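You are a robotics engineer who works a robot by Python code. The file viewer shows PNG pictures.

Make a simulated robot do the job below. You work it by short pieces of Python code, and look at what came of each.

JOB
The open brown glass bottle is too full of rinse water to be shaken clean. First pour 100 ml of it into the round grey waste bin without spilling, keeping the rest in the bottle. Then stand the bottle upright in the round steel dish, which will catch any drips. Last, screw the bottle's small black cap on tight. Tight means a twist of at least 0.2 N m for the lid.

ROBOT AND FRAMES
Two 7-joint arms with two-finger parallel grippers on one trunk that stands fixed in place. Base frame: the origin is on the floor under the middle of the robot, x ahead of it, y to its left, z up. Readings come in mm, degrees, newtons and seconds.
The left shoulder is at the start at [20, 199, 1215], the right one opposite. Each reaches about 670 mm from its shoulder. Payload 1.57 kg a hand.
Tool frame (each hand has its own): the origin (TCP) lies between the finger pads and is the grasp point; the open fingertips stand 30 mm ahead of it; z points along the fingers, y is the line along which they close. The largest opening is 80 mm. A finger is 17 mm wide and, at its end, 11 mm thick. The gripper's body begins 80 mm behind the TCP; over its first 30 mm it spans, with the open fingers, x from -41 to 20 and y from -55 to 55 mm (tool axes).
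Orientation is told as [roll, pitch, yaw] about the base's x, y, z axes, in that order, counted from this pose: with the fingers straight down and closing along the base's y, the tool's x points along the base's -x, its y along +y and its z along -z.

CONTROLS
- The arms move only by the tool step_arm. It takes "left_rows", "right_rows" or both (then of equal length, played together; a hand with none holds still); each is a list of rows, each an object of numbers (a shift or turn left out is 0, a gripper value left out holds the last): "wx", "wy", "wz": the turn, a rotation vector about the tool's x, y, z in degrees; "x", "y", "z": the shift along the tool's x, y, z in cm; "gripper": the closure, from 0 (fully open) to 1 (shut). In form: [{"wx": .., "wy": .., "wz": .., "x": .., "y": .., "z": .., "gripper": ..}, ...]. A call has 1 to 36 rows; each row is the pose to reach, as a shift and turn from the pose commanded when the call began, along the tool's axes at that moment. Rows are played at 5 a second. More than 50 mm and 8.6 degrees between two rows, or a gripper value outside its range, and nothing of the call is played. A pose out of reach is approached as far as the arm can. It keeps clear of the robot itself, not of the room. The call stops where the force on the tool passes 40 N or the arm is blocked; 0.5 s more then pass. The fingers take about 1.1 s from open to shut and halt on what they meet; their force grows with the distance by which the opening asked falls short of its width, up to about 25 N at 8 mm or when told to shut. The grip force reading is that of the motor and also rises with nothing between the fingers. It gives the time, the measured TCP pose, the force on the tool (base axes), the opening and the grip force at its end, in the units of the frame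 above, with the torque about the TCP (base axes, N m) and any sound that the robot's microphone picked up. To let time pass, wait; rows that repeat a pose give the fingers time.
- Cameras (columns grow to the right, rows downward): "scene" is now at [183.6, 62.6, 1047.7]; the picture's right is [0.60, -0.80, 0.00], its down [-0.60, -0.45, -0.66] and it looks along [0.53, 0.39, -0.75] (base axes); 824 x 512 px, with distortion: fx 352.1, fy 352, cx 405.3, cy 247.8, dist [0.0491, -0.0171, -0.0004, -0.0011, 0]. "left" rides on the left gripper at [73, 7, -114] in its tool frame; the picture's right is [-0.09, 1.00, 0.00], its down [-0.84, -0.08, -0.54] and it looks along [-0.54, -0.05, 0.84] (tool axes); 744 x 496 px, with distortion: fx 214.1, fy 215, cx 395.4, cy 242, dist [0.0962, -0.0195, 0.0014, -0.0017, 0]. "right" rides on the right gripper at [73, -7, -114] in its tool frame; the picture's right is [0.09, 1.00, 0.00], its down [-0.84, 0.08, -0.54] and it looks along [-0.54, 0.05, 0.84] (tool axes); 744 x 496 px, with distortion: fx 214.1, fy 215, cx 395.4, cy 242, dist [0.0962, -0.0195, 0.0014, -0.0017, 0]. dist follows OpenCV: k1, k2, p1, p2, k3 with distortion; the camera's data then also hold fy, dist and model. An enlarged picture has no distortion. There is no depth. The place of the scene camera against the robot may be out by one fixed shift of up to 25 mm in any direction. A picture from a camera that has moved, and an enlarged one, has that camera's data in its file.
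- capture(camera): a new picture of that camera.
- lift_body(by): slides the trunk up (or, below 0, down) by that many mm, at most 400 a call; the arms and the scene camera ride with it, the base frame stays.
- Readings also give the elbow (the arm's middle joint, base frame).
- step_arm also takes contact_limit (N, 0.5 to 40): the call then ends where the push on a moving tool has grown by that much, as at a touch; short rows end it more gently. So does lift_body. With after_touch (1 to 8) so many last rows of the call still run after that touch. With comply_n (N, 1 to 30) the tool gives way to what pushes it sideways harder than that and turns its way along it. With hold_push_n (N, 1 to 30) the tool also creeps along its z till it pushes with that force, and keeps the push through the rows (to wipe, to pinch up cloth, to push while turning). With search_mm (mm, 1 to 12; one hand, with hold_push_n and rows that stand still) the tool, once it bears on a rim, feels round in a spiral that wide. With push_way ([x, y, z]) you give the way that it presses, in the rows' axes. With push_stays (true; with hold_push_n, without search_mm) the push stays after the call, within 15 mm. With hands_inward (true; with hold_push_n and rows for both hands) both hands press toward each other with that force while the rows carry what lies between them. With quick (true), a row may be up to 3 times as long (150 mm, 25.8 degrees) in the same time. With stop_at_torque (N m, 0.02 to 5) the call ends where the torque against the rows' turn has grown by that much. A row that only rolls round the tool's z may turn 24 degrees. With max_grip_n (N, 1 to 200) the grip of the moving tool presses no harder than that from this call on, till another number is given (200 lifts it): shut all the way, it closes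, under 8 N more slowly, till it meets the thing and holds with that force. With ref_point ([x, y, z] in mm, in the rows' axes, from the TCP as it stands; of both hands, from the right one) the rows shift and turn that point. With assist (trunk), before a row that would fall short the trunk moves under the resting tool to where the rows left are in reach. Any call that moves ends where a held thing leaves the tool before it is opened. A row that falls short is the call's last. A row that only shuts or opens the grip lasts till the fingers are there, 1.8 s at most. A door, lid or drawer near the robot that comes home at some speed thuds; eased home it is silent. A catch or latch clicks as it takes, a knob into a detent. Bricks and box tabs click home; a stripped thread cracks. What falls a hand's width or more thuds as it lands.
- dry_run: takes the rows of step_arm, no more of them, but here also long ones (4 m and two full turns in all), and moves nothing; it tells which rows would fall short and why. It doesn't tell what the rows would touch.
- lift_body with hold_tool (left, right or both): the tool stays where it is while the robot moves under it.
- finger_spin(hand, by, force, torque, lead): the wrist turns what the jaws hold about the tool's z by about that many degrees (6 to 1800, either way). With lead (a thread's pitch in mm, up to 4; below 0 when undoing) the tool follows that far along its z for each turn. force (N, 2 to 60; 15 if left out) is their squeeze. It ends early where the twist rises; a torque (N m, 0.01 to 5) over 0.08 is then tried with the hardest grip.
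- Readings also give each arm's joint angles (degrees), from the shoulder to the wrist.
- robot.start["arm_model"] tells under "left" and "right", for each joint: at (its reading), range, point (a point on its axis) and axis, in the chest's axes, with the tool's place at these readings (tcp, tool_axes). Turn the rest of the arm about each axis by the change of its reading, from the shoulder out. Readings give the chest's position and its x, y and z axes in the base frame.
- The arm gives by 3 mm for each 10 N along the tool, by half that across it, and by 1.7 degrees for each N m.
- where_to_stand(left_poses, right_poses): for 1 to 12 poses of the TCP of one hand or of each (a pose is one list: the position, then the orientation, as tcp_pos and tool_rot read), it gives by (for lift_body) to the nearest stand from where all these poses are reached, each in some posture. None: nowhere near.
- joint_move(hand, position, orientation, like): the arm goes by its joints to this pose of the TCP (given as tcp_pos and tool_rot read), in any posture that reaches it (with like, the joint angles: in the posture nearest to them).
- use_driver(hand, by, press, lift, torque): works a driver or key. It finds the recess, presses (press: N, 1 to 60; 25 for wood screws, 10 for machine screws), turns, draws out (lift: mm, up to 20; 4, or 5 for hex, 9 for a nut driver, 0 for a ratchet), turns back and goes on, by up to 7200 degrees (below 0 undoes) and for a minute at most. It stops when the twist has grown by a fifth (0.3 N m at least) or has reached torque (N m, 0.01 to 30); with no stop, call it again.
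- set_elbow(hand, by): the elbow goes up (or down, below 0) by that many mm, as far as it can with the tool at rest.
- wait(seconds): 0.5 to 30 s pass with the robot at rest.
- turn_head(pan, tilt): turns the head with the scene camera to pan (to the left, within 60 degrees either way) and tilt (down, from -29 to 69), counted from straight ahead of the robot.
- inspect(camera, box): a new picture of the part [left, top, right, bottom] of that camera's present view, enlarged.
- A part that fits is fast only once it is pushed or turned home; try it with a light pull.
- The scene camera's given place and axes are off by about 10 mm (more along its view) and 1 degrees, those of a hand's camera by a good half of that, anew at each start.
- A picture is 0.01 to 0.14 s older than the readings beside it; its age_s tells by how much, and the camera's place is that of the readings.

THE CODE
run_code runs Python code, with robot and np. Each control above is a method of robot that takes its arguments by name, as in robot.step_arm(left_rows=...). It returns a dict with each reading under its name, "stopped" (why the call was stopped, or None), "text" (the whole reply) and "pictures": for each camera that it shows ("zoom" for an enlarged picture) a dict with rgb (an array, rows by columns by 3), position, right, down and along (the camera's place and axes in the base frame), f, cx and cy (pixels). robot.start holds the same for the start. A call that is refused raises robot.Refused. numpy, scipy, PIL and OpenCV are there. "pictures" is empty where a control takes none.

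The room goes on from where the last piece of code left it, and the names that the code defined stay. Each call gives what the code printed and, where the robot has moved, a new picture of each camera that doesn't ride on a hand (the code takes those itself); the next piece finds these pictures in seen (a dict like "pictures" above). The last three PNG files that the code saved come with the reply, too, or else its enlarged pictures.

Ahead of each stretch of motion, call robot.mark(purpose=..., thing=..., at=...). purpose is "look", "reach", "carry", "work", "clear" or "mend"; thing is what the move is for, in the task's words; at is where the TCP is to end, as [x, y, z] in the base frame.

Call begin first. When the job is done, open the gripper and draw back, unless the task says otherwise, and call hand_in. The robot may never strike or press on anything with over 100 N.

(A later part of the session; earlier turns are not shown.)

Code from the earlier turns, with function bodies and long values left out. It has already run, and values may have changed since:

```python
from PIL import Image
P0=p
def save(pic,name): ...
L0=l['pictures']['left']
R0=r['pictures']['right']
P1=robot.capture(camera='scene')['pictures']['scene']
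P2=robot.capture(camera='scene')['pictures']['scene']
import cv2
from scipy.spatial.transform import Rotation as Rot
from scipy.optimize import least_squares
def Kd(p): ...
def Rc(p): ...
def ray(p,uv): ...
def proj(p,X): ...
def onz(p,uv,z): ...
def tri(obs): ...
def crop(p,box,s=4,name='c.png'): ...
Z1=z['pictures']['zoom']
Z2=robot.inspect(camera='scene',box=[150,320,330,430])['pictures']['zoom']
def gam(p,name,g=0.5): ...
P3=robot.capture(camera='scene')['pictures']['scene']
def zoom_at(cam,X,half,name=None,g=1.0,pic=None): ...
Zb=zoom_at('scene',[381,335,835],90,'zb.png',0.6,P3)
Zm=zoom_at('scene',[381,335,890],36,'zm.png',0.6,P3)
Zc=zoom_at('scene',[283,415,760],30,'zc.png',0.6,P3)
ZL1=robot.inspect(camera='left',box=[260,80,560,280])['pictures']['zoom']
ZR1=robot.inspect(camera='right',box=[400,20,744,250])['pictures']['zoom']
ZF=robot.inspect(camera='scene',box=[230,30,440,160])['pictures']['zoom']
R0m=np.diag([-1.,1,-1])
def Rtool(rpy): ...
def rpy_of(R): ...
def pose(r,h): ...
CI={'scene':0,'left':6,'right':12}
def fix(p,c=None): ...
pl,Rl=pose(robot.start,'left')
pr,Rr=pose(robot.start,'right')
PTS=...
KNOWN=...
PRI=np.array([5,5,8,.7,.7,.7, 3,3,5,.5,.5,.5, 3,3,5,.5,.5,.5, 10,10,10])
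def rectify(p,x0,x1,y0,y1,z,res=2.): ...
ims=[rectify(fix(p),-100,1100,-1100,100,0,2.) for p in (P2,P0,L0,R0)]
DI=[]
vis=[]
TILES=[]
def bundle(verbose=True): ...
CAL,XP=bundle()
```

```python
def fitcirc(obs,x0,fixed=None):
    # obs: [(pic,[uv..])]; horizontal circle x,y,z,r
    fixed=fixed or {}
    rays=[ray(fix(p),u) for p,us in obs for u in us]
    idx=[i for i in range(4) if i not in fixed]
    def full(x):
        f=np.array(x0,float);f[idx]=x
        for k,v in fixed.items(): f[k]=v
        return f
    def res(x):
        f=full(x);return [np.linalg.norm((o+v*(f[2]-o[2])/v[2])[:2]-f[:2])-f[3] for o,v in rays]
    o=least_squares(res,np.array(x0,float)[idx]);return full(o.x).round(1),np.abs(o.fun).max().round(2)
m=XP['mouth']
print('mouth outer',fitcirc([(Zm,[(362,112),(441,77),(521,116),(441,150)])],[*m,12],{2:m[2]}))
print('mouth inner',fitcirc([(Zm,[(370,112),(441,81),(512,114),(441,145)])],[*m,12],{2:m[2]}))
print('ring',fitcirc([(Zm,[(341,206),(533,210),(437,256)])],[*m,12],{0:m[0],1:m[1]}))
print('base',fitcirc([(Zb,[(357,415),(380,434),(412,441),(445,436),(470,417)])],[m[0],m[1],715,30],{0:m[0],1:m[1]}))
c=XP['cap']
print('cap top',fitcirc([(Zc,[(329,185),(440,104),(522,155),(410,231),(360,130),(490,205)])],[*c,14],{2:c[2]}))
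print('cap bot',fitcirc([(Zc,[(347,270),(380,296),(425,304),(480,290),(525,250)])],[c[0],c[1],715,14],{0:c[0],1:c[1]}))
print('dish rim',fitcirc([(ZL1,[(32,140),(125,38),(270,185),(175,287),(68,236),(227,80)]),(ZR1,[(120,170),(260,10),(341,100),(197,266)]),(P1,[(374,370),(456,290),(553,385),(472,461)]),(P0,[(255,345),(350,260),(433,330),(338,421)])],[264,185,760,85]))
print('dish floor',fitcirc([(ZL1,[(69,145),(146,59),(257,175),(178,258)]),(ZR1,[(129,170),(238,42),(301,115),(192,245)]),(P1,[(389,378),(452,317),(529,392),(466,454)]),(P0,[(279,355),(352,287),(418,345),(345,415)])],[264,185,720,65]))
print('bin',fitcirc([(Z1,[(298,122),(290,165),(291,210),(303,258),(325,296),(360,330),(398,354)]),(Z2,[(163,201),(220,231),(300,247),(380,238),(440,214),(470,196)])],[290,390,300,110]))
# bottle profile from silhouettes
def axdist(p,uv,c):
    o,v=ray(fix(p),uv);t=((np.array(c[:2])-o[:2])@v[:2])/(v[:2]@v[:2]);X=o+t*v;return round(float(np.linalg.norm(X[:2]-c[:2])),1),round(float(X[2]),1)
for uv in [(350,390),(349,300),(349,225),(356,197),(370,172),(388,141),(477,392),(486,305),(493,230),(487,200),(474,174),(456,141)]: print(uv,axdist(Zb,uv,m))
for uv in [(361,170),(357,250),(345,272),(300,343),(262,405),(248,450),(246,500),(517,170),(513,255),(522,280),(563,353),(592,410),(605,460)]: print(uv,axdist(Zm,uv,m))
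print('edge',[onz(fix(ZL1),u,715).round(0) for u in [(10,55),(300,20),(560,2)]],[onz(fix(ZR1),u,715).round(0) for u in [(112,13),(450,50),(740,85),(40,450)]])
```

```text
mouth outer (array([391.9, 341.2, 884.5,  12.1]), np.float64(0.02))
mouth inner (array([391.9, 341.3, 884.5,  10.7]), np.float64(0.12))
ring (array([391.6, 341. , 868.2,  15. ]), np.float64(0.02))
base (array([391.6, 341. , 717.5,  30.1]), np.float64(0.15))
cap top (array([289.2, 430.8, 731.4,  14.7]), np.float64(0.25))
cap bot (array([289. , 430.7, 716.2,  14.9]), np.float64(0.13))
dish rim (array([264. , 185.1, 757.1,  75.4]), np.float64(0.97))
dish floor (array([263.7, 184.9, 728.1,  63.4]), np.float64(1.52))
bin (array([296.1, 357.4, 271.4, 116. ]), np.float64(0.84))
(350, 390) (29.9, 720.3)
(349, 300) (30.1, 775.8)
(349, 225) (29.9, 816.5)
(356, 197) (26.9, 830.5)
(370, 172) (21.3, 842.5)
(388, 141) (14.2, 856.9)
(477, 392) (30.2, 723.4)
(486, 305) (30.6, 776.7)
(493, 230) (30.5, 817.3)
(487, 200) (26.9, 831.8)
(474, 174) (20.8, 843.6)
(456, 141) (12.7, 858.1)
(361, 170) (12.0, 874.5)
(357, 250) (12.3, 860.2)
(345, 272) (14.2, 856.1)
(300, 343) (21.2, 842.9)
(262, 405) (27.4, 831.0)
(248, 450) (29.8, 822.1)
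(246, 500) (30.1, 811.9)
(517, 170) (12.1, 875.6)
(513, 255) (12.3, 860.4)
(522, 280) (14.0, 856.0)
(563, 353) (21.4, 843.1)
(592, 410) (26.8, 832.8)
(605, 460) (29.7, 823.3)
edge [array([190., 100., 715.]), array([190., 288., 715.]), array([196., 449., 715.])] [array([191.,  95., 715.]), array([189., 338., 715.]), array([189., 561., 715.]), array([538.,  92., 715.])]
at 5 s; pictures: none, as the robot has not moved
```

```python
AM=robot.start['arm_model']
def fk(h,q,chest=(0,0,1215)):
    a=AM[h];R=np.eye(3);t=np.zeros(3);pts=[];axs=[]
    for i in range(7):
        p=np.array(a['point'][i]);ax=np.array(a['axis'][i]);ax=ax/np.linalg.norm(ax)
        pts.append(R@p+t+chest);axs.append(R@ax)
        Ri=Rot.from_rotvec(ax*np.radians(q[i]-a['at'][i])).as_matrix()
        t=t+R@(p-Ri@p);R=R@Ri
    T=np.array(a['tool_axes']).T
    return R@np.array(a['tcp'])+t+chest,R@T,np.array(pts),np.array(axs)
def ik(h,p,R,q0,chest=(0,0,1215),w=0.01):
    rg=np.array(AM[h]['range'])
    def res(q):
        P,RR,_,_=fk(h,q,chest)
        return np.r_[P-p,5*np.degrees(Rot.from_matrix(RR@R.T).as_rotvec()),w*(q-q0)]
    o=least_squares(res,np.clip(q0,rg[:,0]+.1,rg[:,1]-.1),bounds=(rg[:,0],rg[:,1]))
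    return o.x,np.linalg.norm(o.fun[:6])
def side(yaw,pitch,roll=0):
    # fingers toward yaw, pitched down; camera up at roll 0
    y,p=np.radians(yaw),np.radians(pitch)
    z=np.array([np.cos(y)*np.cos(p),np.sin(y)*np.cos(p),-np.sin(p)]);x=np.array([np.cos(y)*np.sin(p),np.sin(y)*np.sin(p),np.cos(p)])
    return np.stack([x,np.cross(z,x),z],1)@Rot.from_euler('z',roll,degrees=True).as_matrix()
ql=np.array(robot.start['left_joint angles']);qr=np.array(robot.start['right_joint angles'])
print(fk('left',ql)[0],fk('right',qr)[0])
B=np.array([391.8,341.1,716.])
def track(h,poses,q,chest,every=3):
    for k,(p,R) in enumerate(poses):
        q,e=ik(h,p,R,q,chest)
        if k%every==0 or k==len(poses)-1:
            pts=fk(h,q,chest)[2];print(k,p.round(0),'q',q.round(0),'e',round(e,1),'elb',pts[3].round(0),'wr',pts[5].round(0))
    return q
for r0,r1,pit in ((180,0,20),(-180,0,20),(180,180,35)):
    print(r0,r1)
    poses=[(pl+(B+[0,0,75]-pl)*s,side(0,90+(pit-90)*s,r0+(r1-r0)*s)) for s in np.linspace(0,1,13)]
    q=track('left',poses,ql,(0,0,1215),4)
```

```text
[ 274.936  303.321 1021.231] [ 347.144   36.326 1070.2  ]
180 0
0 [ 275.  304. 1020.] q [  37.   67.  -23.  120.   82. -113.   40.] e 0.0 elb [ 101.  415. 1148.] wr [ 275.  304. 1230.]
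4 [314. 316. 944.] q [ -7.  71.  -3. 127.  55. -75.  97.] e 0.0 elb [  36.  424. 1132.] wr [ 231.  316. 1137.]
8 [353. 329. 867.] q [-19.  33.   9. 112.  29. -47. 126.] e 0.0 elb [ -22.  332. 1019.] wr [ 200.  329. 1011.]
12 [392. 341. 791.] q [ -3.  37. -26.  64.  53.  19. 171.] e 0.0 elb [  34.  334. 1017.] wr [194. 341. 863.]
-180 0
0 [ 275.  304. 1020.] q [  37.   67.  -23.  120.   82. -113.   40.] e 0.0 elb [ 101.  415. 1148.] wr [ 275.  304. 1230.]
4 [314. 316. 944.] q [ 11.  84. -29. 127.  58. -62. -14.] e 0.0 elb [  49.  436. 1184.] wr [ 231.  316. 1137.]
8 [353. 329. 867.] q [ -1.  74. -40. 112.   2. -33. -44.] e 0.0 elb [  38.  424. 1131.] wr [ 200.  329. 1011.]
12 [392. 341. 791.] q [  6.  46. -51.  64. -99. -30. -20.] e 0.0 elb [  56.  356. 1036.] wr [194. 341. 863.]
180 180
0 [ 275.  304. 1020.] q [  37.   67.  -23.  120.   82. -113.   40.] e 0.0 elb [ 101.  415. 1148.] wr [ 275.  304. 1230.]
4 [314. 316. 944.] q [ 11.  76. -21. 123.  62. -74.  39.] e 0.0 elb [  57.  429. 1154.] wr [ 248.  316. 1143.]
8 [353. 329. 867.] q [ -5.  66. -23. 111.  32. -45.  43.] e 0.0 elb [  35.  414. 1108.] wr [ 227.  329. 1036.]
12 [392. 341. 791.] q [ -5.  41. -20.  78.   7. -11.  38.] e 0.0 elb [  30.  349. 1027.] wr [220. 341. 911.]
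at 5 s; pictures: none, as the robot has not moved
```

```python
def row(p0,R0_,p,R,g=None):
    d=R0_.T@(np.array(p,float)-p0)/10;w=np.degrees(Rot.from_matrix(R0_.T@R).as_rotvec())
    r=dict(x=float(d[0]),y=float(d[1]),z=float(d[2]),wx=float(w[0]),wy=float(w[1]),wz=float(w[2]))
    if g is not None: r['gripper']=float(g)
    return r
from scipy.spatial.transform import Slerp
def interp(a,b,n):
    sl=Slerp([0,1],Rot.from_matrix([a[1],b[1]]))
    return [(np.array(a[0])+(np.array(b[0])-np.array(a[0]))*s,sl(s).as_matrix()) for s in np.linspace(0,1,n+1)[1:]]
up=lambda d:np.array([0,0,d],float)
for yaw,sg in ((-30,1),(-30,-1),(-10,1),(-10,-1)):
    Rg=side(yaw,20);G=B+up(75)
    pre=G-90*Rg[:,2]
    way=interp((pl,Rl),(pre+up(115),Rg),6)+[(G+up(115),Rg),(G+up(160),Rg),(np.array([115,400,836+115.]),side(0,20))]
    T=np.array([296,357+sg*85,360+515.])
    way+=[(T+up(40),side(0,20,sg*40)),(T,side(0,20,sg*105))]
    print(yaw,sg,way[-1][1][:,0])
    print(robot.dry_run(left_rows=[row(pl,Rl,*w) for w in way])['text'])
    full=[];a=(pl,Rl)
    for w in way: full+=interp(a,w,3);a=w
    if yaw==-30: track('left',full[2:],ql,(0,0,1215),3)
```

```text
-30 1 [-0.089 -0.966 -0.243]
left hand would fall short: row 9, 10 (row 9: joint 4 at its end (1 is at the shoulder); short by 98.0 mm and 115.0 degrees; another posture of the arm reaches the last pose; with assist the robot looks for a place from which the rows are in reach)
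0 [ 282.  317. 1006.] q [  25.   71.  -14.  106.   92. -102.   46.] e 0.0 elb [  78.  424. 1152.] wr [ 287.  372. 1209.]
3 [290. 330. 992.] q [  9.  73.  -2.  94. 103. -92.  50.] e 0.0 elb [  57.  428. 1150.] wr [ 278.  434. 1175.]
6 [297. 344. 978.] q [ -5.  68.  11.  85. 110. -86.  57.] e 0.0 elb [  37.  423. 1128.] wr [ 252.  480. 1132.]
9 [304. 357. 965.] q [-15.  60.  22.  80. 115. -80.  67.] e 0.0 elb [  15.  411. 1101.] wr [ 216.  505. 1085.]
12 [311. 370. 951.] q [-22.  51.  28.  81. 118. -70.  79.] e 0.0 elb [ -11.  392. 1075.] wr [ 178.  504. 1042.]
15 [319. 383. 937.] q [-27.  42.  32.  86. 120. -56.  95.] e 0.0 elb [ -38.  369. 1055.] wr [ 148.  482. 1009.]
18 [392. 341. 906.] q [ -7.  39.  13.  77. 111. -48.  96.] e 0.0 elb [  23.  355. 1032.] wr [221. 440. 978.]
21 [392. 341. 951.] q [-12.  45.  16.  88. 110. -45. 108.] e 0.0 elb [  10.  373. 1049.] wr [ 221.  440. 1023.]
24 [115. 400. 951.] q [-60.  -3.  61. 114. 124. -55.  89.] e 0.0 elb [-182.  211. 1084.] wr [ -82.  400. 1023.]
27 [296. 442. 915.] q [-30.  22.  42.  98.  96. -38.  72.] e 0.0 elb [ -72.  304. 1019.] wr [ 99. 442. 987.]
30 [296. 442. 875.] q [-23.  17.  44.  87.  97. -44.  -6.] e 0.0 elb [ -49.  285. 1001.] wr [ 99. 442. 947.]
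-30 -1 [-0.089  0.966 -0.243]
left hand would fall short: row 9, 10, 11 (row 9: joint 4 at its end (1 is at the shoulder); short by 98.0 mm and 115.0 degrees; another posture of the arm reaches the last pose; with assist the robot looks for a place from which the rows are in reach)
0 [ 282.  317. 1006.] q [  25.   71.  -14.  106.   92. -102.   46.] e 0.0 elb [  78.  424. 1152.] wr [ 287.  372. 1209.]
3 [290. 330. 992.] q [  9.  73.  -2.  94. 103. -92.  50.] e 0.0 elb [  57.  428. 1150.] wr [ 278.  434. 1175.]
6 [297. 344. 978.] q [ -5.  68.  11.  85. 110. -86.  57.] e 0.0 elb [  37.  423. 1128.] wr [ 252.  480. 1132.]
9 [304. 357. 965.] q [-15.  60.  22.  80. 115. -80.  67.] e 0.0 elb [  15.  411. 1101.] wr [ 216.  505. 1085.]
12 [311. 370. 951.] q [-22.  51.  28.  81. 118. -70.  79.] e 0.0 elb [ -11.  392. 1075.] wr [ 178.  504. 1042.]
15 [319. 383. 937.] q [-27.  42.  32.  86. 120. -56.  95.] e 0.0 elb [ -38.  369. 1055.] wr [ 148.  482. 1009.]
18 [392. 341. 906.] q [ -7.  39.  13.  77. 111. -48.  96.] e 0.0 elb [  23.  355. 1032.] wr [221. 440. 978.]
21 [392. 341. 951.] q [-12.  45.  16.  88. 110. -45. 108.] e 0.0 elb [  10.  373. 1049.] wr [ 221.  440. 1023.]
24 [115. 400. 951.] q [-60.  -3.  61. 114. 124. -55.  89.] e 0.0 elb [-182.  211. 1084.] wr [ -82.  400. 1023.]
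27 [296. 272. 915.] q [-31. -17.  32. 127.  59. -41. 159.] e 0.0 elb [ -81.  142. 1004.] wr [ 99. 272. 987.]
30 [296. 272. 875.] q [-41.  23.   2. 116. 135.   9. 172.] e 0.0 elb [-105.  294. 1033.] wr [ 99. 272. 947.]
-10 1 [-0.089 -0.966 -0.243]
left hand would fall short: row 6, 7, 8, 9, 10, 11 (row 6: joint 3, 5 at its end (1 is at the shoulder); short by 19.0 mm and 29.0 degrees; another posture of the arm reaches the last pose; with assist the robot looks for a place from which the rows are in reach)
-10 -1 [-0.089  0.966 -0.243]
left hand would fall short: row 6, 7, 8, 9, 10, 11 (row 6: joint 3, 5 at its end (1 is at the shoulder); short by 19.0 mm and 29.0 degrees; another posture of the arm reaches the last pose; with assist the robot looks for a place from which the rows are in reach)
at 5 s; pictures: scene
```

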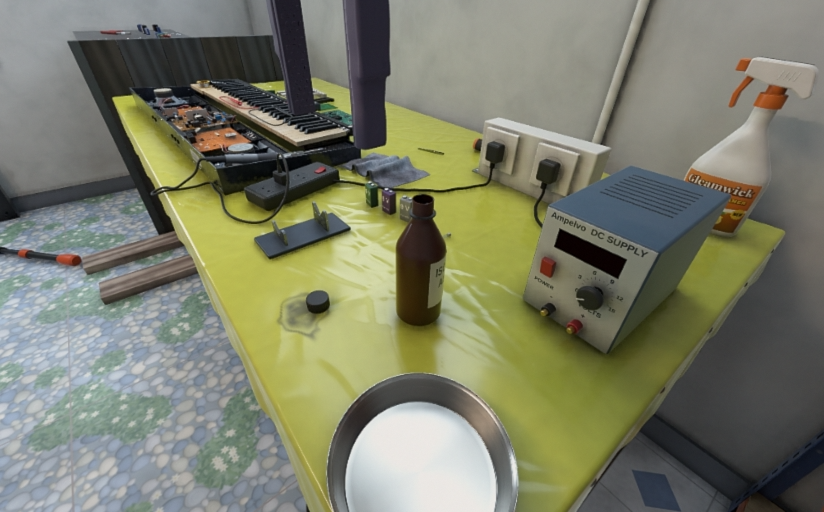

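```python
def dry(h,way,p0=None,R_=None):
    if p0 is None: p0,R_=CMD[h]
    return robot.dry_run(**{h+'_rows':[row(p0,R_,*w[:2]) for w in way]})['text']
CMD={'left':(pl,Rl),'right':(pr,Rr)}
def sm(s): return s*s*(3-2*s)
for yaw in (-30,-15,0):
  Rg=side(yaw,20);G=B+up(75);pre=G-90*Rg[:,2]
  w0=[(pl+(pre+up(115)-pl)*s,side(yaw*s,90-70*s,-180*(1-s)*sgn)) for sgn in (-1,) for s in np.linspace(0,1,9)[1:]]
  w0+=[(G+up(115),Rg),(G+up(160),Rg)]
  for py,yy in ((-45,380),(-30,430),(-15,480),(0,500),(20,560),(40,600)):
    way=w0+[(np.array([115,yy,836+115.]),side(py,20))]
    T=np.array([296,357+85,360+515.]);y2=max(min(py,10),-30)
    way+=[(T+up(40),side(y2,20,40)),(T,side(y2,20,105))]
    print(yaw,py,yy,dry('left',way)[:170])
```

```text
-30 -45 380 left hand would fall short: row 9, 10, 13 (row 9: joint 2, 3 at its end (1 is at the shoulder); short by 60.0 mm and 0.0 degrees; another posture of the arm reaches the l
-30 -30 430 left hand would fall short: row 9, 10, 13 (row 9: joint 2, 3 at its end (1 is at the shoulder); short by 60.0 mm and 0.0 degrees; another posture of the arm reaches the l
-30 -15 480 left hand would fall short: row 9, 10 (row 9: joint 2, 3 at its end (1 is at the shoulder); short by 60.0 mm and 0.0 degrees; another posture of the arm reaches the last 
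-30 0 500 left hand would fall short: row 9, 10, 11, 12 (row 9: joint 2, 3 at its end (1 is at the shoulder); short by 60.0 mm and 0.0 degrees; another posture of the arm reaches t
-30 20 560 left hand would fall short: row 9, 10, 11, 12 (row 9: joint 2, 3 at its end (1 is at the shoulder); short by 60.0 mm and 0.0 degrees; another posture of the arm reaches t
-30 40 600 left hand would fall short: row 9, 10, 11, 12 (row 9: joint 2, 3 at its end (1 is at the shoulder); short by 60.0 mm and 0.0 degrees; another posture of the arm reaches t
-15 -45 380 left hand would fall short: row 11, 12, 13 (row 11: joint 7 at its end (1 is at the shoulder); short by 244.0 mm and 31.0 degrees; another posture of the arm reaches the 
-15 -30 430 left hand would fall short: row 11, 12, 13 (row 11: joint 7 at its end (1 is at the shoulder); short by 254.0 mm and 16.0 degrees; another posture of the arm reaches the 
-15 -15 480 left hand would fall short: row 11, 12 (row 11: joint 7 at its end (1 is at the shoulder); short by 259.0 mm and 0.0 degrees; another posture of the arm reaches the last 
-15 0 500 left hand would fall short: row 11, 12 (row 11: joint 7 at its end (1 is at the shoulder); short by 313.0 mm and 342.0 degrees; another posture of the arm reaches the las
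-15 20 560 left hand would fall short: row 11, 12, 13 (row 11: joint 3, 7 at its end (1 is at the shoulder); short by 347.0 mm and 324.0 degrees; another posture of the arm reaches 
-15 40 600 left hand would fall short: row 11, 12, 13 (row 11: joint 3, 7 at its end (1 is at the shoulder); short by 373.0 mm and 307.0 degrees; another posture of the arm reaches 
0 -45 380 left hand would fall short: row 6, 7, 8 (row 6: joint 3, 7 at its end (1 is at the shoulder); short by 4.0 mm and 5.0 degrees; another posture of the arm reaches the last
0 -30 430 left hand would fall short: row 6, 7, 8, 11, 12 (row 6: joint 3, 7 at its end (1 is at the shoulder); short by 4.0 mm and 5.0 degrees; another posture of the arm reaches 
0 -15 480 left hand would fall short: row 6, 7, 8, 11, 12 (row 6: joint 3, 7 at its end (1 is at the shoulder); short by 4.0 mm and 5.0 degrees; another posture of the arm reaches 
0 0 500 left hand would fall short: row 6, 7, 8, 12 (row 6: joint 3, 7 at its end (1 is at the shoulder); short by 4.0 mm and 5.0 degrees; another posture of the arm reaches the 
0 20 560 left hand would fall short: row 6, 7, 8, 12 (row 6: joint 3, 7 at its end (1 is at the shoulder); short by 4.0 mm and 5.0 degrees; another posture of the arm reaches the 
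0 40 600 left hand would fall short: row 6, 7, 8, 12 (row 6: joint 3, 7 at its end (1 is at the shoulder); short by 4.0 mm and 5.0 degrees; another posture of the arm reaches the
at 5 s; pictures: scene
```

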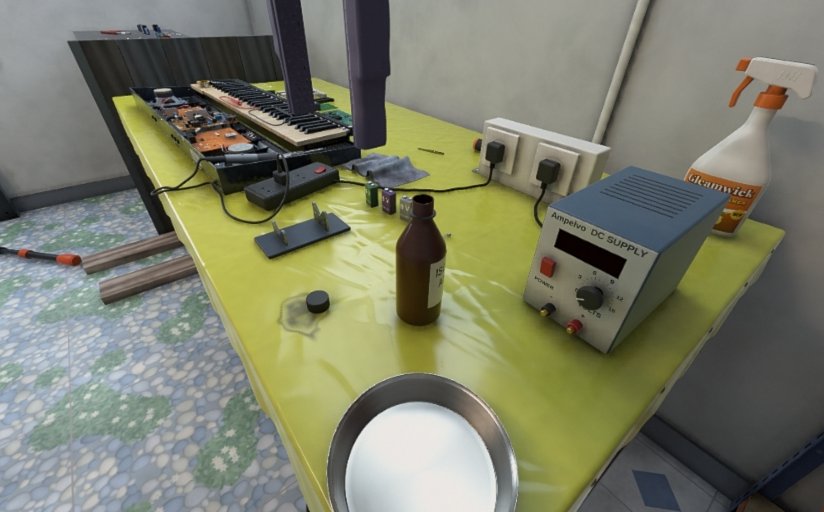

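```python
for yaw in (-45,-30):
 for dz in (115,170):
  Rg=side(yaw,20);G=B+up(75);pre=G-90*Rg[:,2]
  w0=interp((pl,Rl),(pre+up(dz),Rg),8)
  w0+=[(G+up(dz),Rg),(G+up(dz+45),Rg)]
  for py,yy in ((-45,380),(-30,430),(-15,480),(0,520),(20,580),(40,620)):
    way=w0+interp(w0[-1],(np.array([115,yy,836.+dz]),side(py,20)),6)
    T=np.array([296,357+85,360+400.+dz]);y2=max(min(py,10),-30)
    way+=interp(way[-1],(T+up(40),side(y2,20,40)),4);way+=interp(way[-1],(T,side(y2,20,105)),4)
    print(yaw,dz,py,yy,dry('left',way)[:170])
```

```text
-45 115 -45 380 every row is in reach
-45 115 -30 430 every row is in reach
-45 115 -15 480 every row is in reach
-45 115 0 520 left hand would fall short: row 16, 17 (row 16: joint 1, 7 at its end (1 is at the shoulder); short by 9.0 mm and 52.0 degrees; another posture of the arm reaches the las
-45 115 20 580 left hand would fall short: row 15, 16, 17, 18 (row 15: joint 1, 7 at its end (1 is at the shoulder); short by 7.0 mm and 33.0 degrees; another posture of the arm reaches
-45 115 40 620 left hand would fall short: row 20, 21, 22, 23, 24 (row 20: joint 2, 3 at its end (1 is at the shoulder); short by 52.0 mm and 10.0 degrees; another posture of the arm re
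-45 170 -45 380 every row is in reach
-45 170 -30 430 every row is in reach
-45 170 -15 480 every row is in reach
-45 170 0 520 left hand would fall short: row 16, 17 (row 16: joint 1, 7 at its end (1 is at the shoulder); short by 8.0 mm and 50.0 degrees; another posture of the arm reaches the las
-45 170 20 580 left hand would fall short: row 15, 16, 17, 18 (row 15: joint 1, 7 at its end (1 is at the shoulder); short by 7.0 mm and 32.0 degrees; another posture of the arm reaches
-45 170 40 620 left hand would fall short: row 14, 17, 18, 19 (row 14: the arm would meet the robot's body; short by 11.0 mm and 59.0 degrees; another posture of the arm reaches the las
-30 115 -45 380 every row is in reach
-30 115 -30 430 every row is in reach
-30 115 -15 480 every row is in reach
-30 115 0 520 left hand would fall short: row 16, 17 (row 16: joint 1, 7 at its end (1 is at the shoulder); short by 10.0 mm and 52.0 degrees; another posture of the arm reaches the la
-30 115 20 580 left hand would fall short: row 14, 15, 16, 17, 18 (row 14: joint 1, 7 at its end (1 is at the shoulder); short by 7.0 mm and 27.0 degrees; another posture of the arm rea
-30 115 40 620 left hand would fall short: row 20, 21, 22, 23, 24 (row 20: joint 2, 3 at its end (1 is at the shoulder); short by 52.0 mm and 10.0 degrees; another posture of the arm re
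-30 170 -45 380 every row is in reach
-30 170 -30 430 every row is in reach
-30 170 -15 480 every row is in reach
-30 170 0 520 left hand would fall short: row 16, 17 (row 16: joint 1, 7 at its end (1 is at the shoulder); short by 8.0 mm and 50.0 degrees; another posture of the arm reaches the las
-30 170 20 580 left hand would fall short: row 14, 15, 16, 17, 18 (row 14: joint 1, 7 at its end (1 is at the shoulder); short by 7.0 mm and 27.0 degrees; another posture of the arm rea
-30 170 40 620 left hand would fall short: row 13 (row 13: the arm would meet the robot's body; short by 18.0 mm and 94.0 degrees; another posture of the arm reaches the last pose; with
at 5 s; pictures: scene
```

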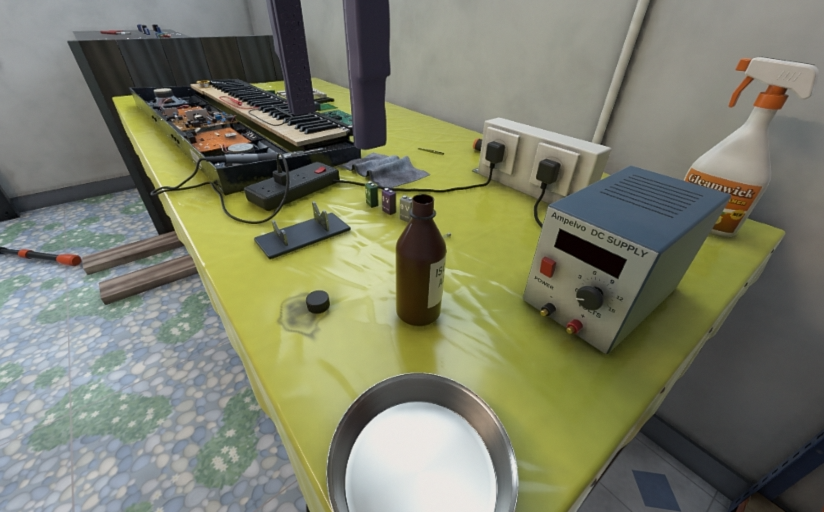

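```python
D=np.array([264,185.2,727.])
for yaw in (60,75,90):
  for wp in ((280,0),(250,-10),(300,-20)):
    Rw=side(yaw,10);W=np.array([*wp,830+115.])
    way=interp((pr,Rr),(W,Rw),10);way+=interp(way[-1],(D+up(75+115)-70*Rw[:,2],Rw),3)+[(D+up(75+115),Rw)]
    print(yaw,wp,dry('right',way)[:170])
track('right',way,qr,(0,0,1215),2)
import inspect
print([m for m in dir(robot) if not m.startswith('_')])
```

```text
60 (280, 0) every row is in reach
60 (250, -10) every row is in reach
60 (300, -20) every row is in reach
75 (280, 0) every row is in reach
75 (250, -10) every row is in reach
75 (300, -20) every row is in reach
90 (280, 0) every row is in reach
90 (250, -10) every row is in reach
90 (300, -20) every row is in reach
0 [ 342.   30. 1059.] q [  88.    2.  -74.   72.  -89.  100. -102.] e 0.0 elb [ 260. -184. 1215.] wr [ 364.    6. 1266.]
2 [ 333.   19. 1033.] q [ 78.  14. -69.  78. -83.  92. -94.] e 0.0 elb [ 255. -232. 1173.] wr [ 384.  -58. 1222.]
4 [ 323.    8. 1008.] q [ 65.  25. -63.  84. -77.  82. -89.] e 0.0 elb [ 230. -277. 1128.] wr [ 385. -121. 1162.]
6 [314.  -3. 983.] q [ 49.  33. -57.  88. -69.  70. -88.] e 0.0 elb [ 190. -312. 1087.] wr [ 365. -176. 1091.]
8 [305. -14. 958.] q [ 32.  38. -51.  89. -59.  59. -92.] e 0.0 elb [ 139. -331. 1053.] wr [ 326. -215. 1017.]
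10 [288.  25. 940.] q [ 23.  33. -51.  91. -58.  48. -91.] e 0.0 elb [ 116. -313. 1026.] wr [ 288. -181.  976.]
12 [264. 116. 929.] q [ 24.  20. -61.  89. -69.  35. -85.] e 0.0 elb [ 127. -260. 1009.] wr [264. -91. 966.]
13 [264. 185. 917.] q [ 26.   5. -64.  74. -71.  32. -88.] e 0.0 elb [ 137. -197. 1005.] wr [264. -22. 953.]
['Refused', 'start']
at 5 s; pictures: scene
```

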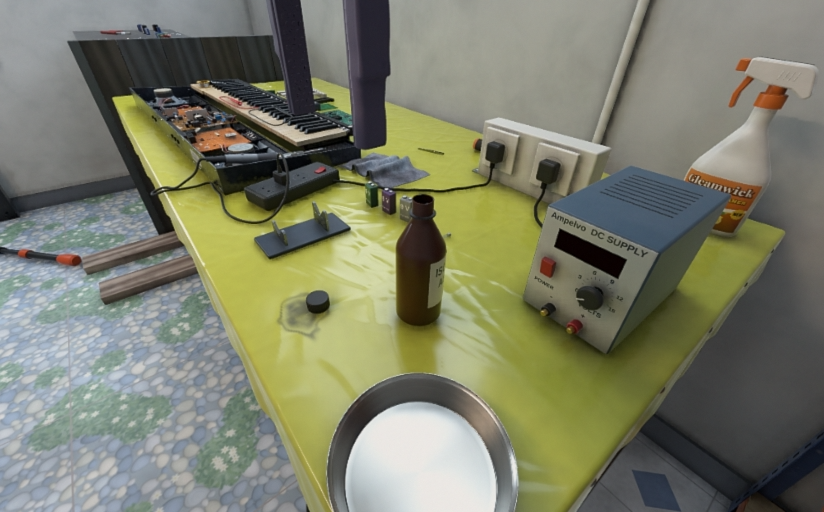

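```python
LAST=robot.start
def upd(r,show=True,hands=('left',)):
    global LAST
    LAST=r
    for h in ('left','right'): CMD[h]=pose(r,h)
    if show:
        print('t',r['time_s'],'stopped',r['stopped'],'chest',r.get('chest position'),[l for l in r['text'].split('\n') if 'sound' in l.lower() or 'heard' in l.lower()])
        for h in hands: print(' ',h,r[h+'_tcp_pos'],r[h+'_tool_rot'],'F',r[h+'_contact_force'],'M',r[h+'_moment'],'w',r[h+'_grip_width'],r[h+'_grasp_force'],'\n   q',r[h+'_joint angles'],'elb',r[h+'_elbow'])
    return r
def play(left=None,right=None,show=True,**kw):
    a={}
    n=max(len(left or []),len(right or []))
    for h,w in (('left',left),('right',right)):
        if w:
            w=list(w)+[w[-1]]*(n-len(w))
            a[h+'_rows']=[row(*CMD[h],*x) for x in w]
    return upd(robot.step_arm(**a,**kw),show,[k[:-5] for k in a])
def ease(n,ramp=0.25):
    t=(np.arange(n*20)+.5)/(n*20);v=np.minimum(1,np.minimum(t,1-t)/ramp);s=np.cumsum(v);s/=s[-1];return s[19::20].clip(0,1)
def line(a,b,n,ramp=0.25):
    sl=Slerp([0,1],Rot.from_matrix([a[1],b[1]]))
    return [(np.array(a[0])+(np.array(b[0],float)-np.array(a[0]))*s,sl(s).as_matrix()) for s in ease(n,ramp)]
def cap_(cam):
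    p=robot.capture(camera=cam)['pictures'][cam];p['cam']=cam;p['r']=LAST;return p
def zoom_at(cam,X,half,name=None,g=0.7):
    pic=cap_(cam)
    u,v=proj(fix(pic),X)[0]; H,W=pic['rgb'].shape[:2]
    hw=half*W/H
    u=min(max(u,hw),W-hw); v=min(max(v,half),H-half)
    zp=robot.inspect(camera=cam,box=[int(u-hw),int(v-half),int(u+hw),int(v+half)])['pictures']['zoom'];zp['cam']=cam;zp['r']=LAST
    if name: gam(zp,name,g)
    return zp
Rg=side(-30,20);G=B+up(72);pre=G-95*Rg[:,2]
Rw=side(90,10);W=np.array([275,-10,830.])
HP=np.array([[x,y,z] for x in(-9,9) for y in(-55,-40,40,55) for z in(30,0,-30,-60)]+[[x,y,-80] for x in(-41,20) for y in(-55,0,55)]+[[95,7,-110]])
wl=line((pl-up(115),Rl),(pre,Rg),24,0.2)
print('min dist to bottle axis',min(np.linalg.norm((p+HP@R.T)[:,:2]-B[:2],axis=1).min() for p,R in wl))
wr_=line((pr-up(115),Rr),(W,Rw),24,0.2)
t1=dry('left',[(p+up(115),R) for p,R in wl]);t2=dry('right',[(p+up(115),R) for p,R in wr_]);print(t1,t2)
if 'every' in t1 and 'every' in t2:
    robot.mark(purpose='reach',thing='brown glass bottle',at=G.round().tolist())
    upd(robot.lift_body(by=-115),hands=('left','right'))
    r=play(line(CMD['left'],(pre,Rg),24,0.2),line(CMD['right'],(W,Rw),24,0.2))
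    L1=cap_('left');R1=cap_('right');P4=cap_('scene');save(L1,'a.png');save(R1,'b.png')
```

```text
min dist to bottle axis 29.428992753324952
every row is in reach every row is in reach
t 6.6 stopped None chest [0.6, -0.3, 1099.9] []
  left [275.4, 303.6, 907.0] [0.1, 0.0, -0.1] F [-0.7, -0.2, 0.0] M [-0.01, -0.03, 0.0] w 79.8 0.0 
   q [37.7, 67.0, -23.2, 120.0, 81.9, -113.1, 40.2] elb [104.8, 413.4, 1032.0]
  right [347.2, 37.0, 956.1] [0.0, 0.1, -0.1] F [0.2, -0.5, 0.1] M [-0.02, 0.01, 0.04] w 79.9 0.1 
   q [93.0, -2.9, -77.5, 69.4, -91.5, 102.6, -107.6] elb [257.1, -160.7, 1116.6]
t 11.8 stopped None chest [-0.5, -0.3, 1102.2] []
  left [313.2, 384.8, 819.6] [-0.2, 70.2, 149.9] F [-0.4, -0.6, -1.1] M [0.04, -0.04, 0.0] w 79.8 0.1 
   q [-36.2, 52.4, 23.4, 84.8, 141.2, -46.3, 81.7] elb [-41.4, 395.3, 976.7]
  right [276.2, -10.1, 830.1] [-0.7, 80.1, -90.8] F [-0.8, -0.3, -0.1] M [-0.02, -0.02, -0.03] w 79.9 0.1 
   q [20.7, 42.0, -51.4, 95.5, -50.1, 48.2, -96.6] elb [101.1, -341.3, 927.3]
at 12 s; pictures: scene, a.png, b.png
```

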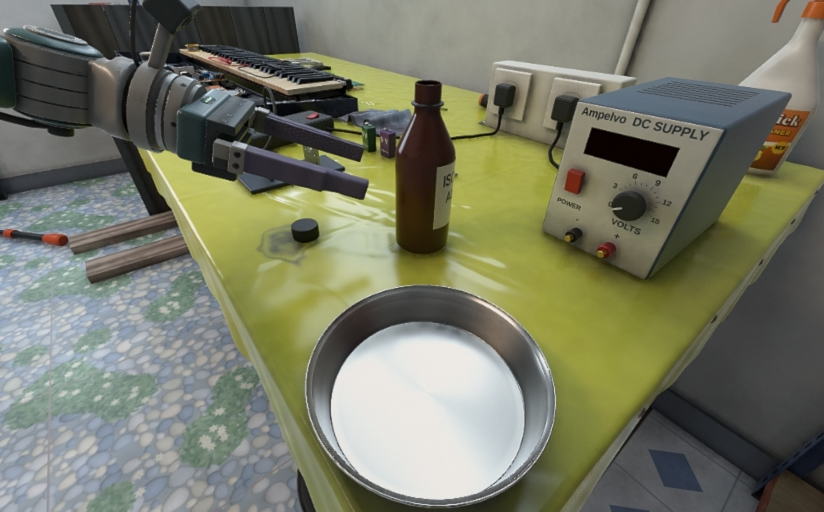

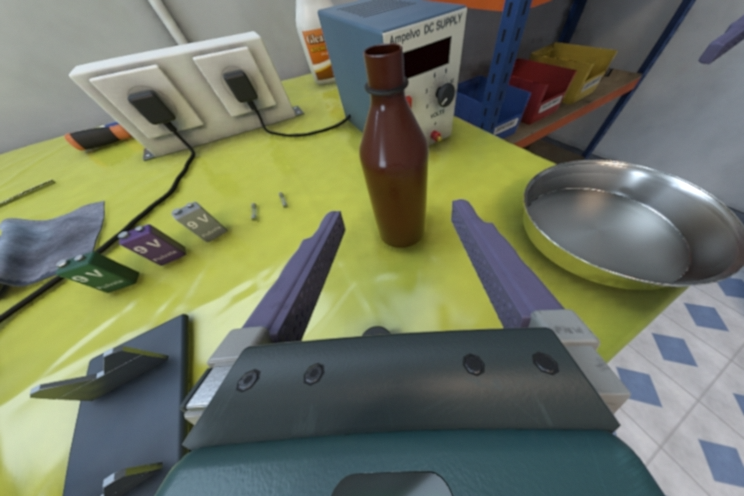

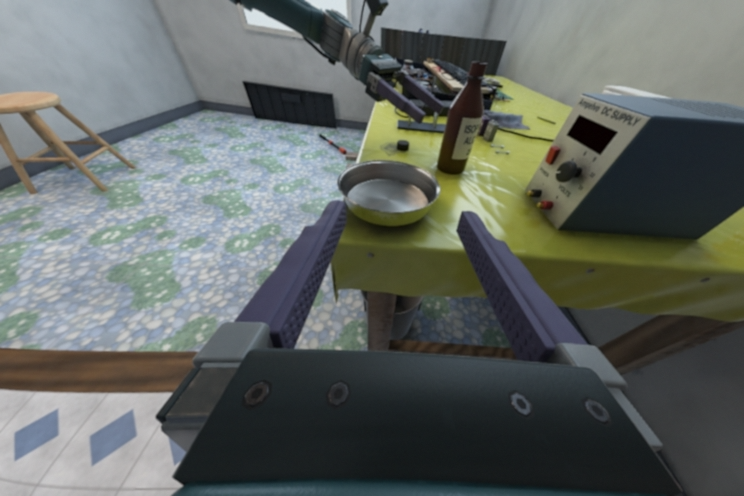

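```python
def circ(c,r,n=48,R=np.eye(3)):
    a=np.linspace(0,2*np.pi,n,endpoint=False);return np.array(c,float)+np.c_[r*np.cos(a),r*np.sin(a),0*a]@R.T
def overlay(p,pts,name,g=0.7):
    im=(255*(p['rgb']/255.)**g).astype(np.uint8).copy()
    for u in proj(fix(p),np.vstack(pts)):
        if np.all(np.abs(u)<5000): cv2.circle(im,(int(round(u[0])),int(round(u[1]))),1,(255,0,255),-1)
    Image.fromarray(im).save(name)
def bottle_pts(b,R=np.eye(3)): return [circ(b+R[:,2]*h,r,32,R) for h,r in ((1,30),(105,30),(152.2,15),(168.5,12.1))]
ZL2=zoom_at('left',B+up(95),120);overlay(ZL2,bottle_pts(B)+[XP['red'],XP['blk']],'a.png')
ZR2=zoom_at('right',[330,280,770],95);overlay(ZR2,bottle_pts(B)+[circ([264,185.1,757.1],75.4),circ([263.7,184.9,728.1],63.4),circ(XP['cap'],14.8,16),XP['red'],XP['blk']],'b.png')
ZS2=zoom_at('scene',[340,370,800],100);overlay(ZS2,bottle_pts(B)+[circ(XP['cap'],14.8,16)],'c.png')
TARE=[]
for i in range(3):
    r=upd(robot.wait(seconds=6),False);TARE.append(r['left_contact_force']+r['left_moment']);print(r['time_s'],r['left_contact_force'],r['left_moment'],r['right_contact_force'],r['right_moment'])
print(r['text'])
```

```text
17.8 [-0.6, 0.1, 0.2] [-0.01, -0.02, 0.04] [-0.7, 0.0, -0.2] [-0.04, 0.01, -0.01]
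23.8 [0.6, -0.6, 0.0] [-0.01, 0.02, -0.02] [-0.4, -1.2, 0.0] [-0.01, -0.01, -0.01]
29.8 [-1.0, -0.3, 0.1] [0.03, 0.0, 0.0] [0.5, -0.4, 0.3] [-0.03, 0.0, 0.04]
time_s: 29.8
left_tcp_pos: [313.1, 384.6, 819.5]
left_tool_rot: [-0.4, 70.2, 149.6]
left_contact_force: [-1.0, -0.3, 0.1]
left_mean force: [0.08, -0.02, -0.09]
left_moment: [0.03, 0.0, 0.0]
left_grip_width: 79.8
left_grasp_force: 0.1
left_joint angles: [-36.2, 52.4, 23.4, 84.8, 141.2, -46.4, 81.6]
left_elbow: [-41.4, 395.3, 976.7]
right_tcp_pos: [276.2, -10.1, 830.2]
right_tool_rot: [-0.4, 80.1, -90.4]
right_contact_force: [0.5, -0.4, 0.3]
right_mean force: [-0.09, -0.11, 0.04]
right_moment: [-0.03, 0.0, 0.04]
right_grip_width: 79.9
right_grasp_force: 0.0
right_joint angles: [20.8, 42.0, -51.4, 95.5, -50.1, 48.2, -96.6]
right_elbow: [101.1, -341.3, 927.3]
trunk travel left (down, up): [-475.0, 765.0]
chest position: [-0.4, -0.3, 1102.2]
chest axes: [[1.0, 0.0, 0.0], [0.0, 1.0, 0.0], [0.0, 0.0, 1.0]]
head pan, tilt: [51.9, 34.9]
at 30 s; pictures: scene, a.png, b.png, c.png
```

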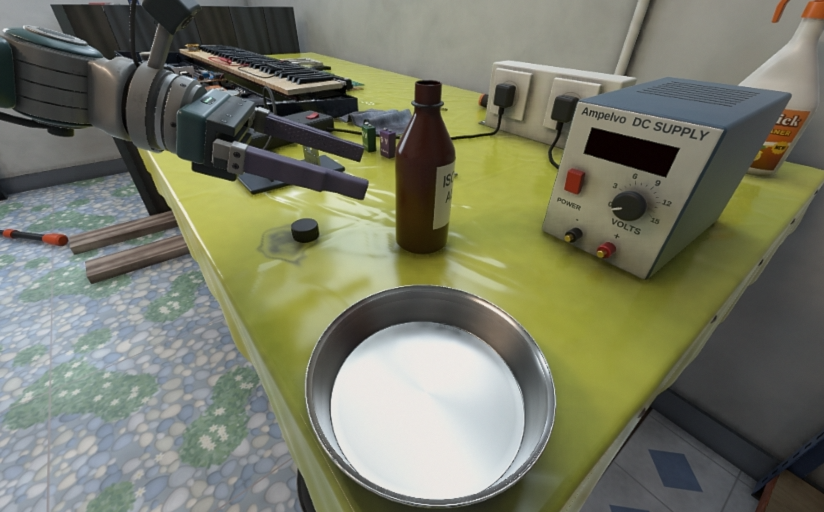

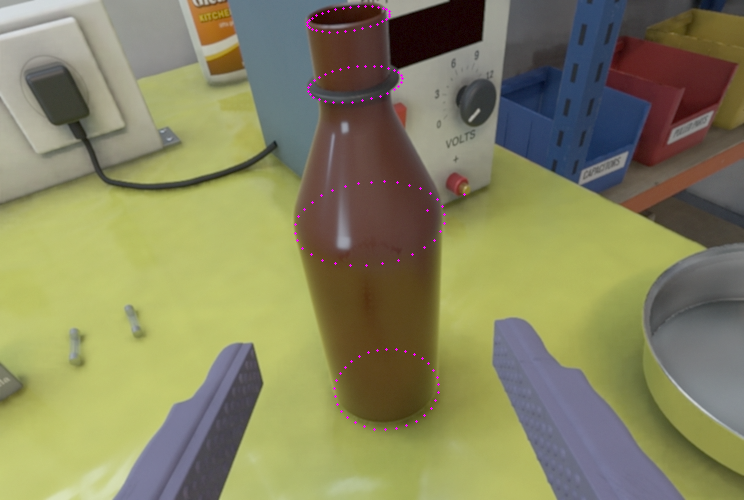

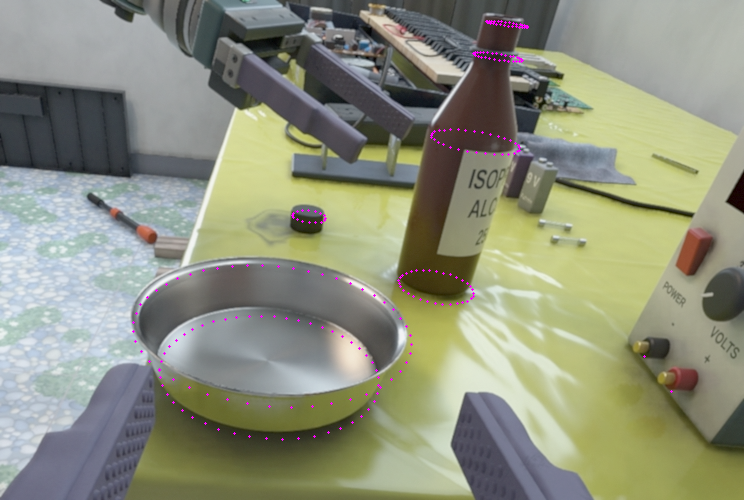

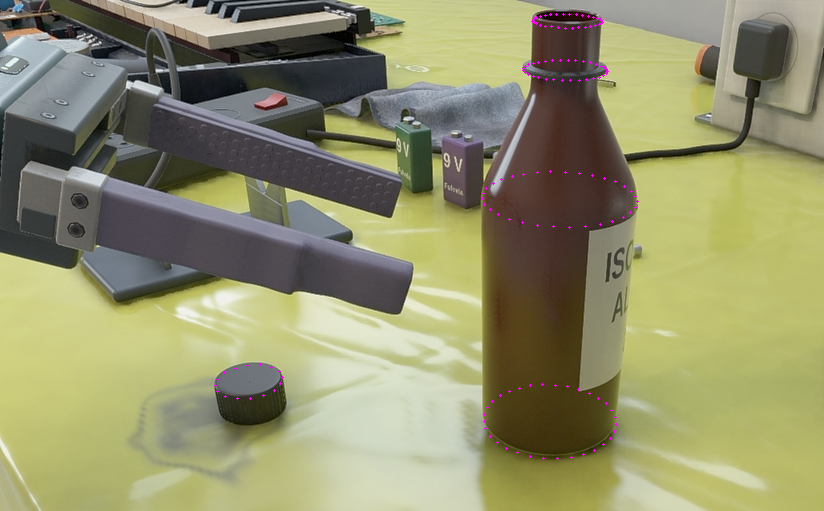

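```python
PTS['mouth']+=[(ZL2,(348.5,14.5)),(ZR2,(504,17.5)),(ZS2,(567,18))]
PTS['cap']+=[(ZR2,(308,212)),(ZS2,(249,379))]
PTS['dish']+=[(ZR2,(268,362))]
PTS['red']+=[(ZL2,(466,188)),(ZR2,(661,378))]
PTS['blk']+=[(ZR2,(635,346.5))]
PTS['b1']+=[(ZS2,(455,132))];PTS['b2']+=[(ZS2,(467,136.5))];PTS['sw']+=[(ZS2,(271,100))]
CAL,XP=bundle()
m=XP['mouth'];c=XP['cap']
print('base',fitcirc([(Zb,[(357,415),(380,434),(412,441),(445,436),(470,417)])],[m[0],m[1],715,30],{0:m[0],1:m[1]}))
print('cap bot',fitcirc([(Zc,[(347,270),(380,296),(425,304),(480,290),(525,250)])],[c[0],c[1],715,14],{0:c[0],1:c[1]}))
print('dish rim',fitcirc([(ZL1,[(32,140),(125,38),(270,185),(175,287),(68,236),(227,80)]),(ZR1,[(120,170),(260,10),(341,100),(197,266)]),(P1,[(374,370),(456,290),(553,385),(472,461)]),(P0,[(255,345),(350,260),(433,330),(338,421)])],[264,185,760,85]))
```

```text
tiles [0.159 0.126]
tiles [0.086 0.221]
tiles [0.229 0.205]
tiles [0.212 0.069]
dish [264.  186.7 730.6] [[-0.2, 0.7], [0.5, -0.4], [-0.0, -0.2], [0.0, 0.4]]
cap [289.1 431.1 734.2] [[0.2, 1.0], [-0.6, 0.2], [-0.7, 1.5], [-0.1, -0.2], [-0.0, -0.1], [-1.3, -0.6], [-0.6, 0.5]]
mouth [390.7 341.6 886.7] [[0.4, 0.2], [-0.4, -0.5], [0.2, 0.4], [0.3, -0.1], [0.0, 0.5], [-0.2, -0.3], [-1.4, 0.3], [0.2, -0.5]]
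b1 [518.2 593.3 765.9] [[0.1, -0.2], [-0.9, -0.0], [0.7, -0.1]]
b2 [519.  580.3 765.9] [[0.1, -0.2], [-1.2, 0.1], [1.1, -0.2]]
hold [422.9 574.8 722. ] [[-0.3, 0.1], [0.3, 1.2], [-1.6, 1.5]]
sw [470.6 776.  754.7] [[-0.2, -0.4], [0.5, -0.1], [0.1, -0.7], [0.3, 0.2], [-0.2, -0.5], [0.0, 0.6]]
red [502.4 193.9 737. ] [[-0.4, -2.2], [-0.1, -0.5], [-1.8, 0.0], [0.4, -0.3], [0.3, 1.8], [1.6, 0.0]]
blk [502.2 229.7 737.2] [[-0.5, -1.3], [-1.6, -0.5], [-0.0, -0.1], [-0.3, 0.3], [2.2, 0.1]]
known [10.6  2.7]
known [8.8 8.2]
known [ 3.9 -2.8]
known [ 4.5 -1. ]
known [-3.3 -0.4]
known [-3.9  2. ]
known [-5.9 -3.2]
known [-7.3  1. ]
[[ -2.193   4.858 -13.728]
 [ -0.034   0.259  -0.599]
 [ -2.684   2.074   0.132]
 [ -0.221   0.161   0.303]
 [ -5.126   0.13    7.85 ]
 [ -0.622  -0.146   0.198]
 [  0.469   0.298 -18.032]] [149.562   1.378   0.107 199.62 ]
base (array([390.7, 341.6, 721.3,  29.8]), np.float64(0.19))
cap bot (array([289.1, 431.1, 719.1,  14.7]), np.float64(0.22))
dish rim (array([264. , 186.4, 760.3,  74.9]), np.float64(1.02))
at 30 s; pictures: none, as the robot has not moved
```

```python
B=np.array([390.7,341.6,719.5]);G=B+up(72)
robot.mark(purpose='reach',thing='brown glass bottle',at=G.round().tolist())
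w=[(p,R,0) for p,R in line(CMD['left'],(G,Rg),8,0.35)]+[(G,Rg,0),(G,Rg,1)]
r=play(w)
L2=cap_('left');save(L2,'a.png')
ZS3=zoom_at('scene',B+up(85),105);overlay(ZS3,bottle_pts(B),'b.png')
```

```text
t 33.2 stopped None chest [-0.4, -0.3, 1102.2] []
  left [391.6, 342.3, 791.6] [0.7, 69.7, 150.9] F [-0.1, 0.8, 0.5] M [-0.04, -0.03, 0.0] w 59.0 24.8 
   q [-9.0, 50.8, -1.0, 76.8, 133.1, -37.6, 86.9] elb [22.1, 384.5, 949.7]
at 33 s; pictures: scene, a.png, b.png
```

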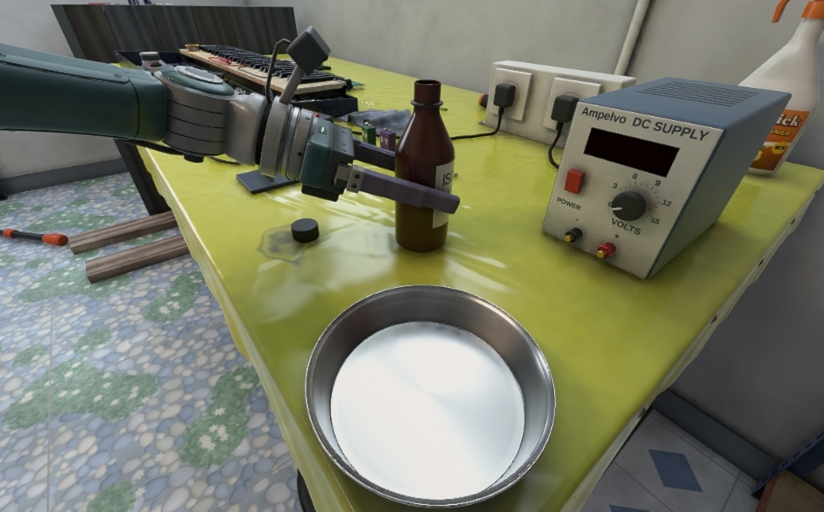

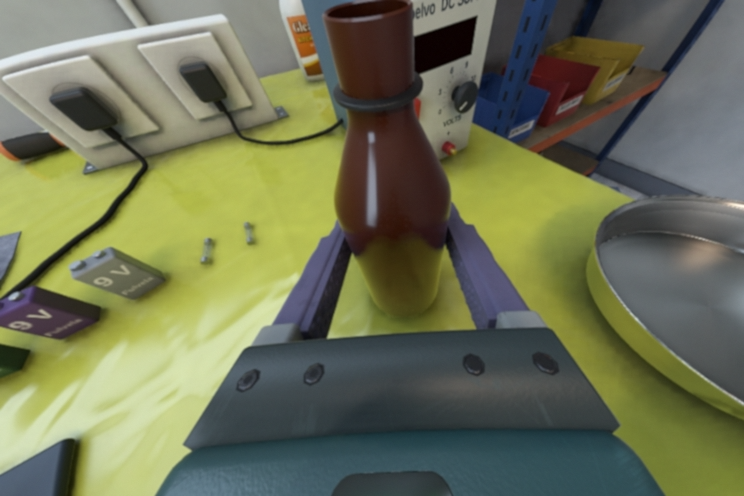

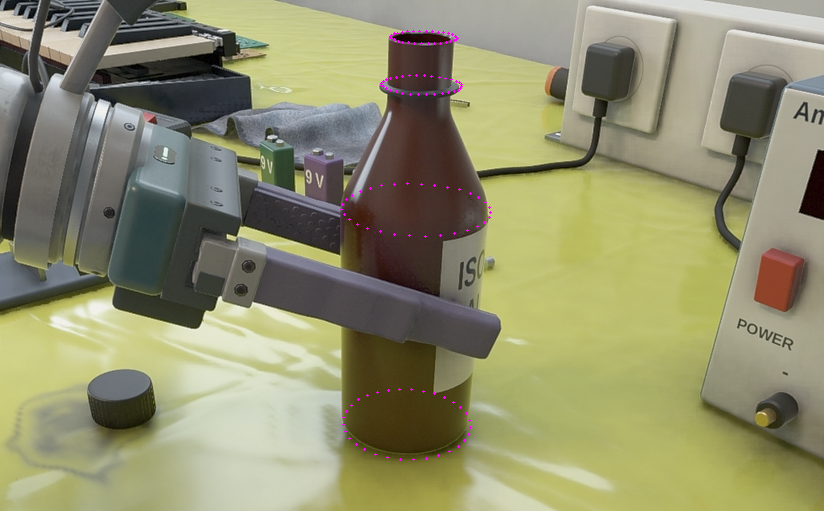

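```python
pg,Rgm=CMD['left']
Bt=Rgm.T@(B+[-0.3,1.0,0]-pg);BRt=Rgm.T.copy()   # bottle base and axes in tool frame
print(Bt,BRt[:,2])
def bez(P,n,ramp=0.25):
    P=np.array(P,float);t=np.linspace(0,1,400)[:,None];Q=[p+0*t for p in P]
    while len(Q)>1: Q=[a*(1-t)+b*t for a,b in zip(Q,Q[1:])]
    C=Q[0];L=np.r_[0,np.cumsum(np.linalg.norm(np.diff(C,axis=0),axis=1))]
    s=ease(n,ramp);return np.stack([np.interp(s*L[-1],L,C[:,i]) for i in range(3)],1),s
OUT=np.array([112,430,840.])
ps,s=bez([pg,pg+up(80),pg+[-60,15,50],OUT],20)
w=[(p,Rg) for p in ps]
print(ps.round(0)[::2]);t=dry('left',w);print(t)
def weigh(sec=10,n=1):
    o=[]
    for i in range(n):
        r=upd(robot.wait(seconds=sec),False);o.append(r['left_mean force']);print('weigh',r['time_s'],r['left_mean force'],'right',r['right_mean force'],[l for l in r['text'].split('\n') if 'sound' in l.lower() or 'heard' in l.lower()])
    return -np.mean(o,0)[2]
if 'every' in t:
    robot.mark(purpose='carry',thing='brown glass bottle',at=OUT.tolist())
    play(w)
    W0=weigh(10,2)
    L3=cap_('left');save(L3,'a.png')
```

```text
[-68.036   0.03   23.896] [ 0.938  0.004 -0.347]
[[392. 342. 794.]
 [390. 343. 811.]
 [371. 348. 839.]
 [330. 360. 847.]
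 [289. 373. 846.]
 [247. 386. 844.]
 [205. 399. 842.]
 [164. 413. 841.]
 [131. 424. 840.]
 [114. 429. 840.]]
every row is in reach
t 37.5 stopped None chest [-0.1, 0.1, 1101.1] []
  left [110.6, 432.0, 837.8] [-0.7, 70.2, 149.3] F [-0.4, 1.3, -4.0] M [-0.02, -0.01, 0.02] w 59.0 24.9 
   q [-50.9, 26.5, 65.9, 78.2, 126.4, -91.1, 78.7] elb [-129.4, 326.6, 961.7]
weigh 47.5 [0.06, -0.05, -4.52] right [0.06, -0.03, -0.05] []
weigh 57.5 [0.0, 0.0, -4.5] right [0.03, 0.12, -0.1] []
at 57 s; pictures: scene, a.png
```

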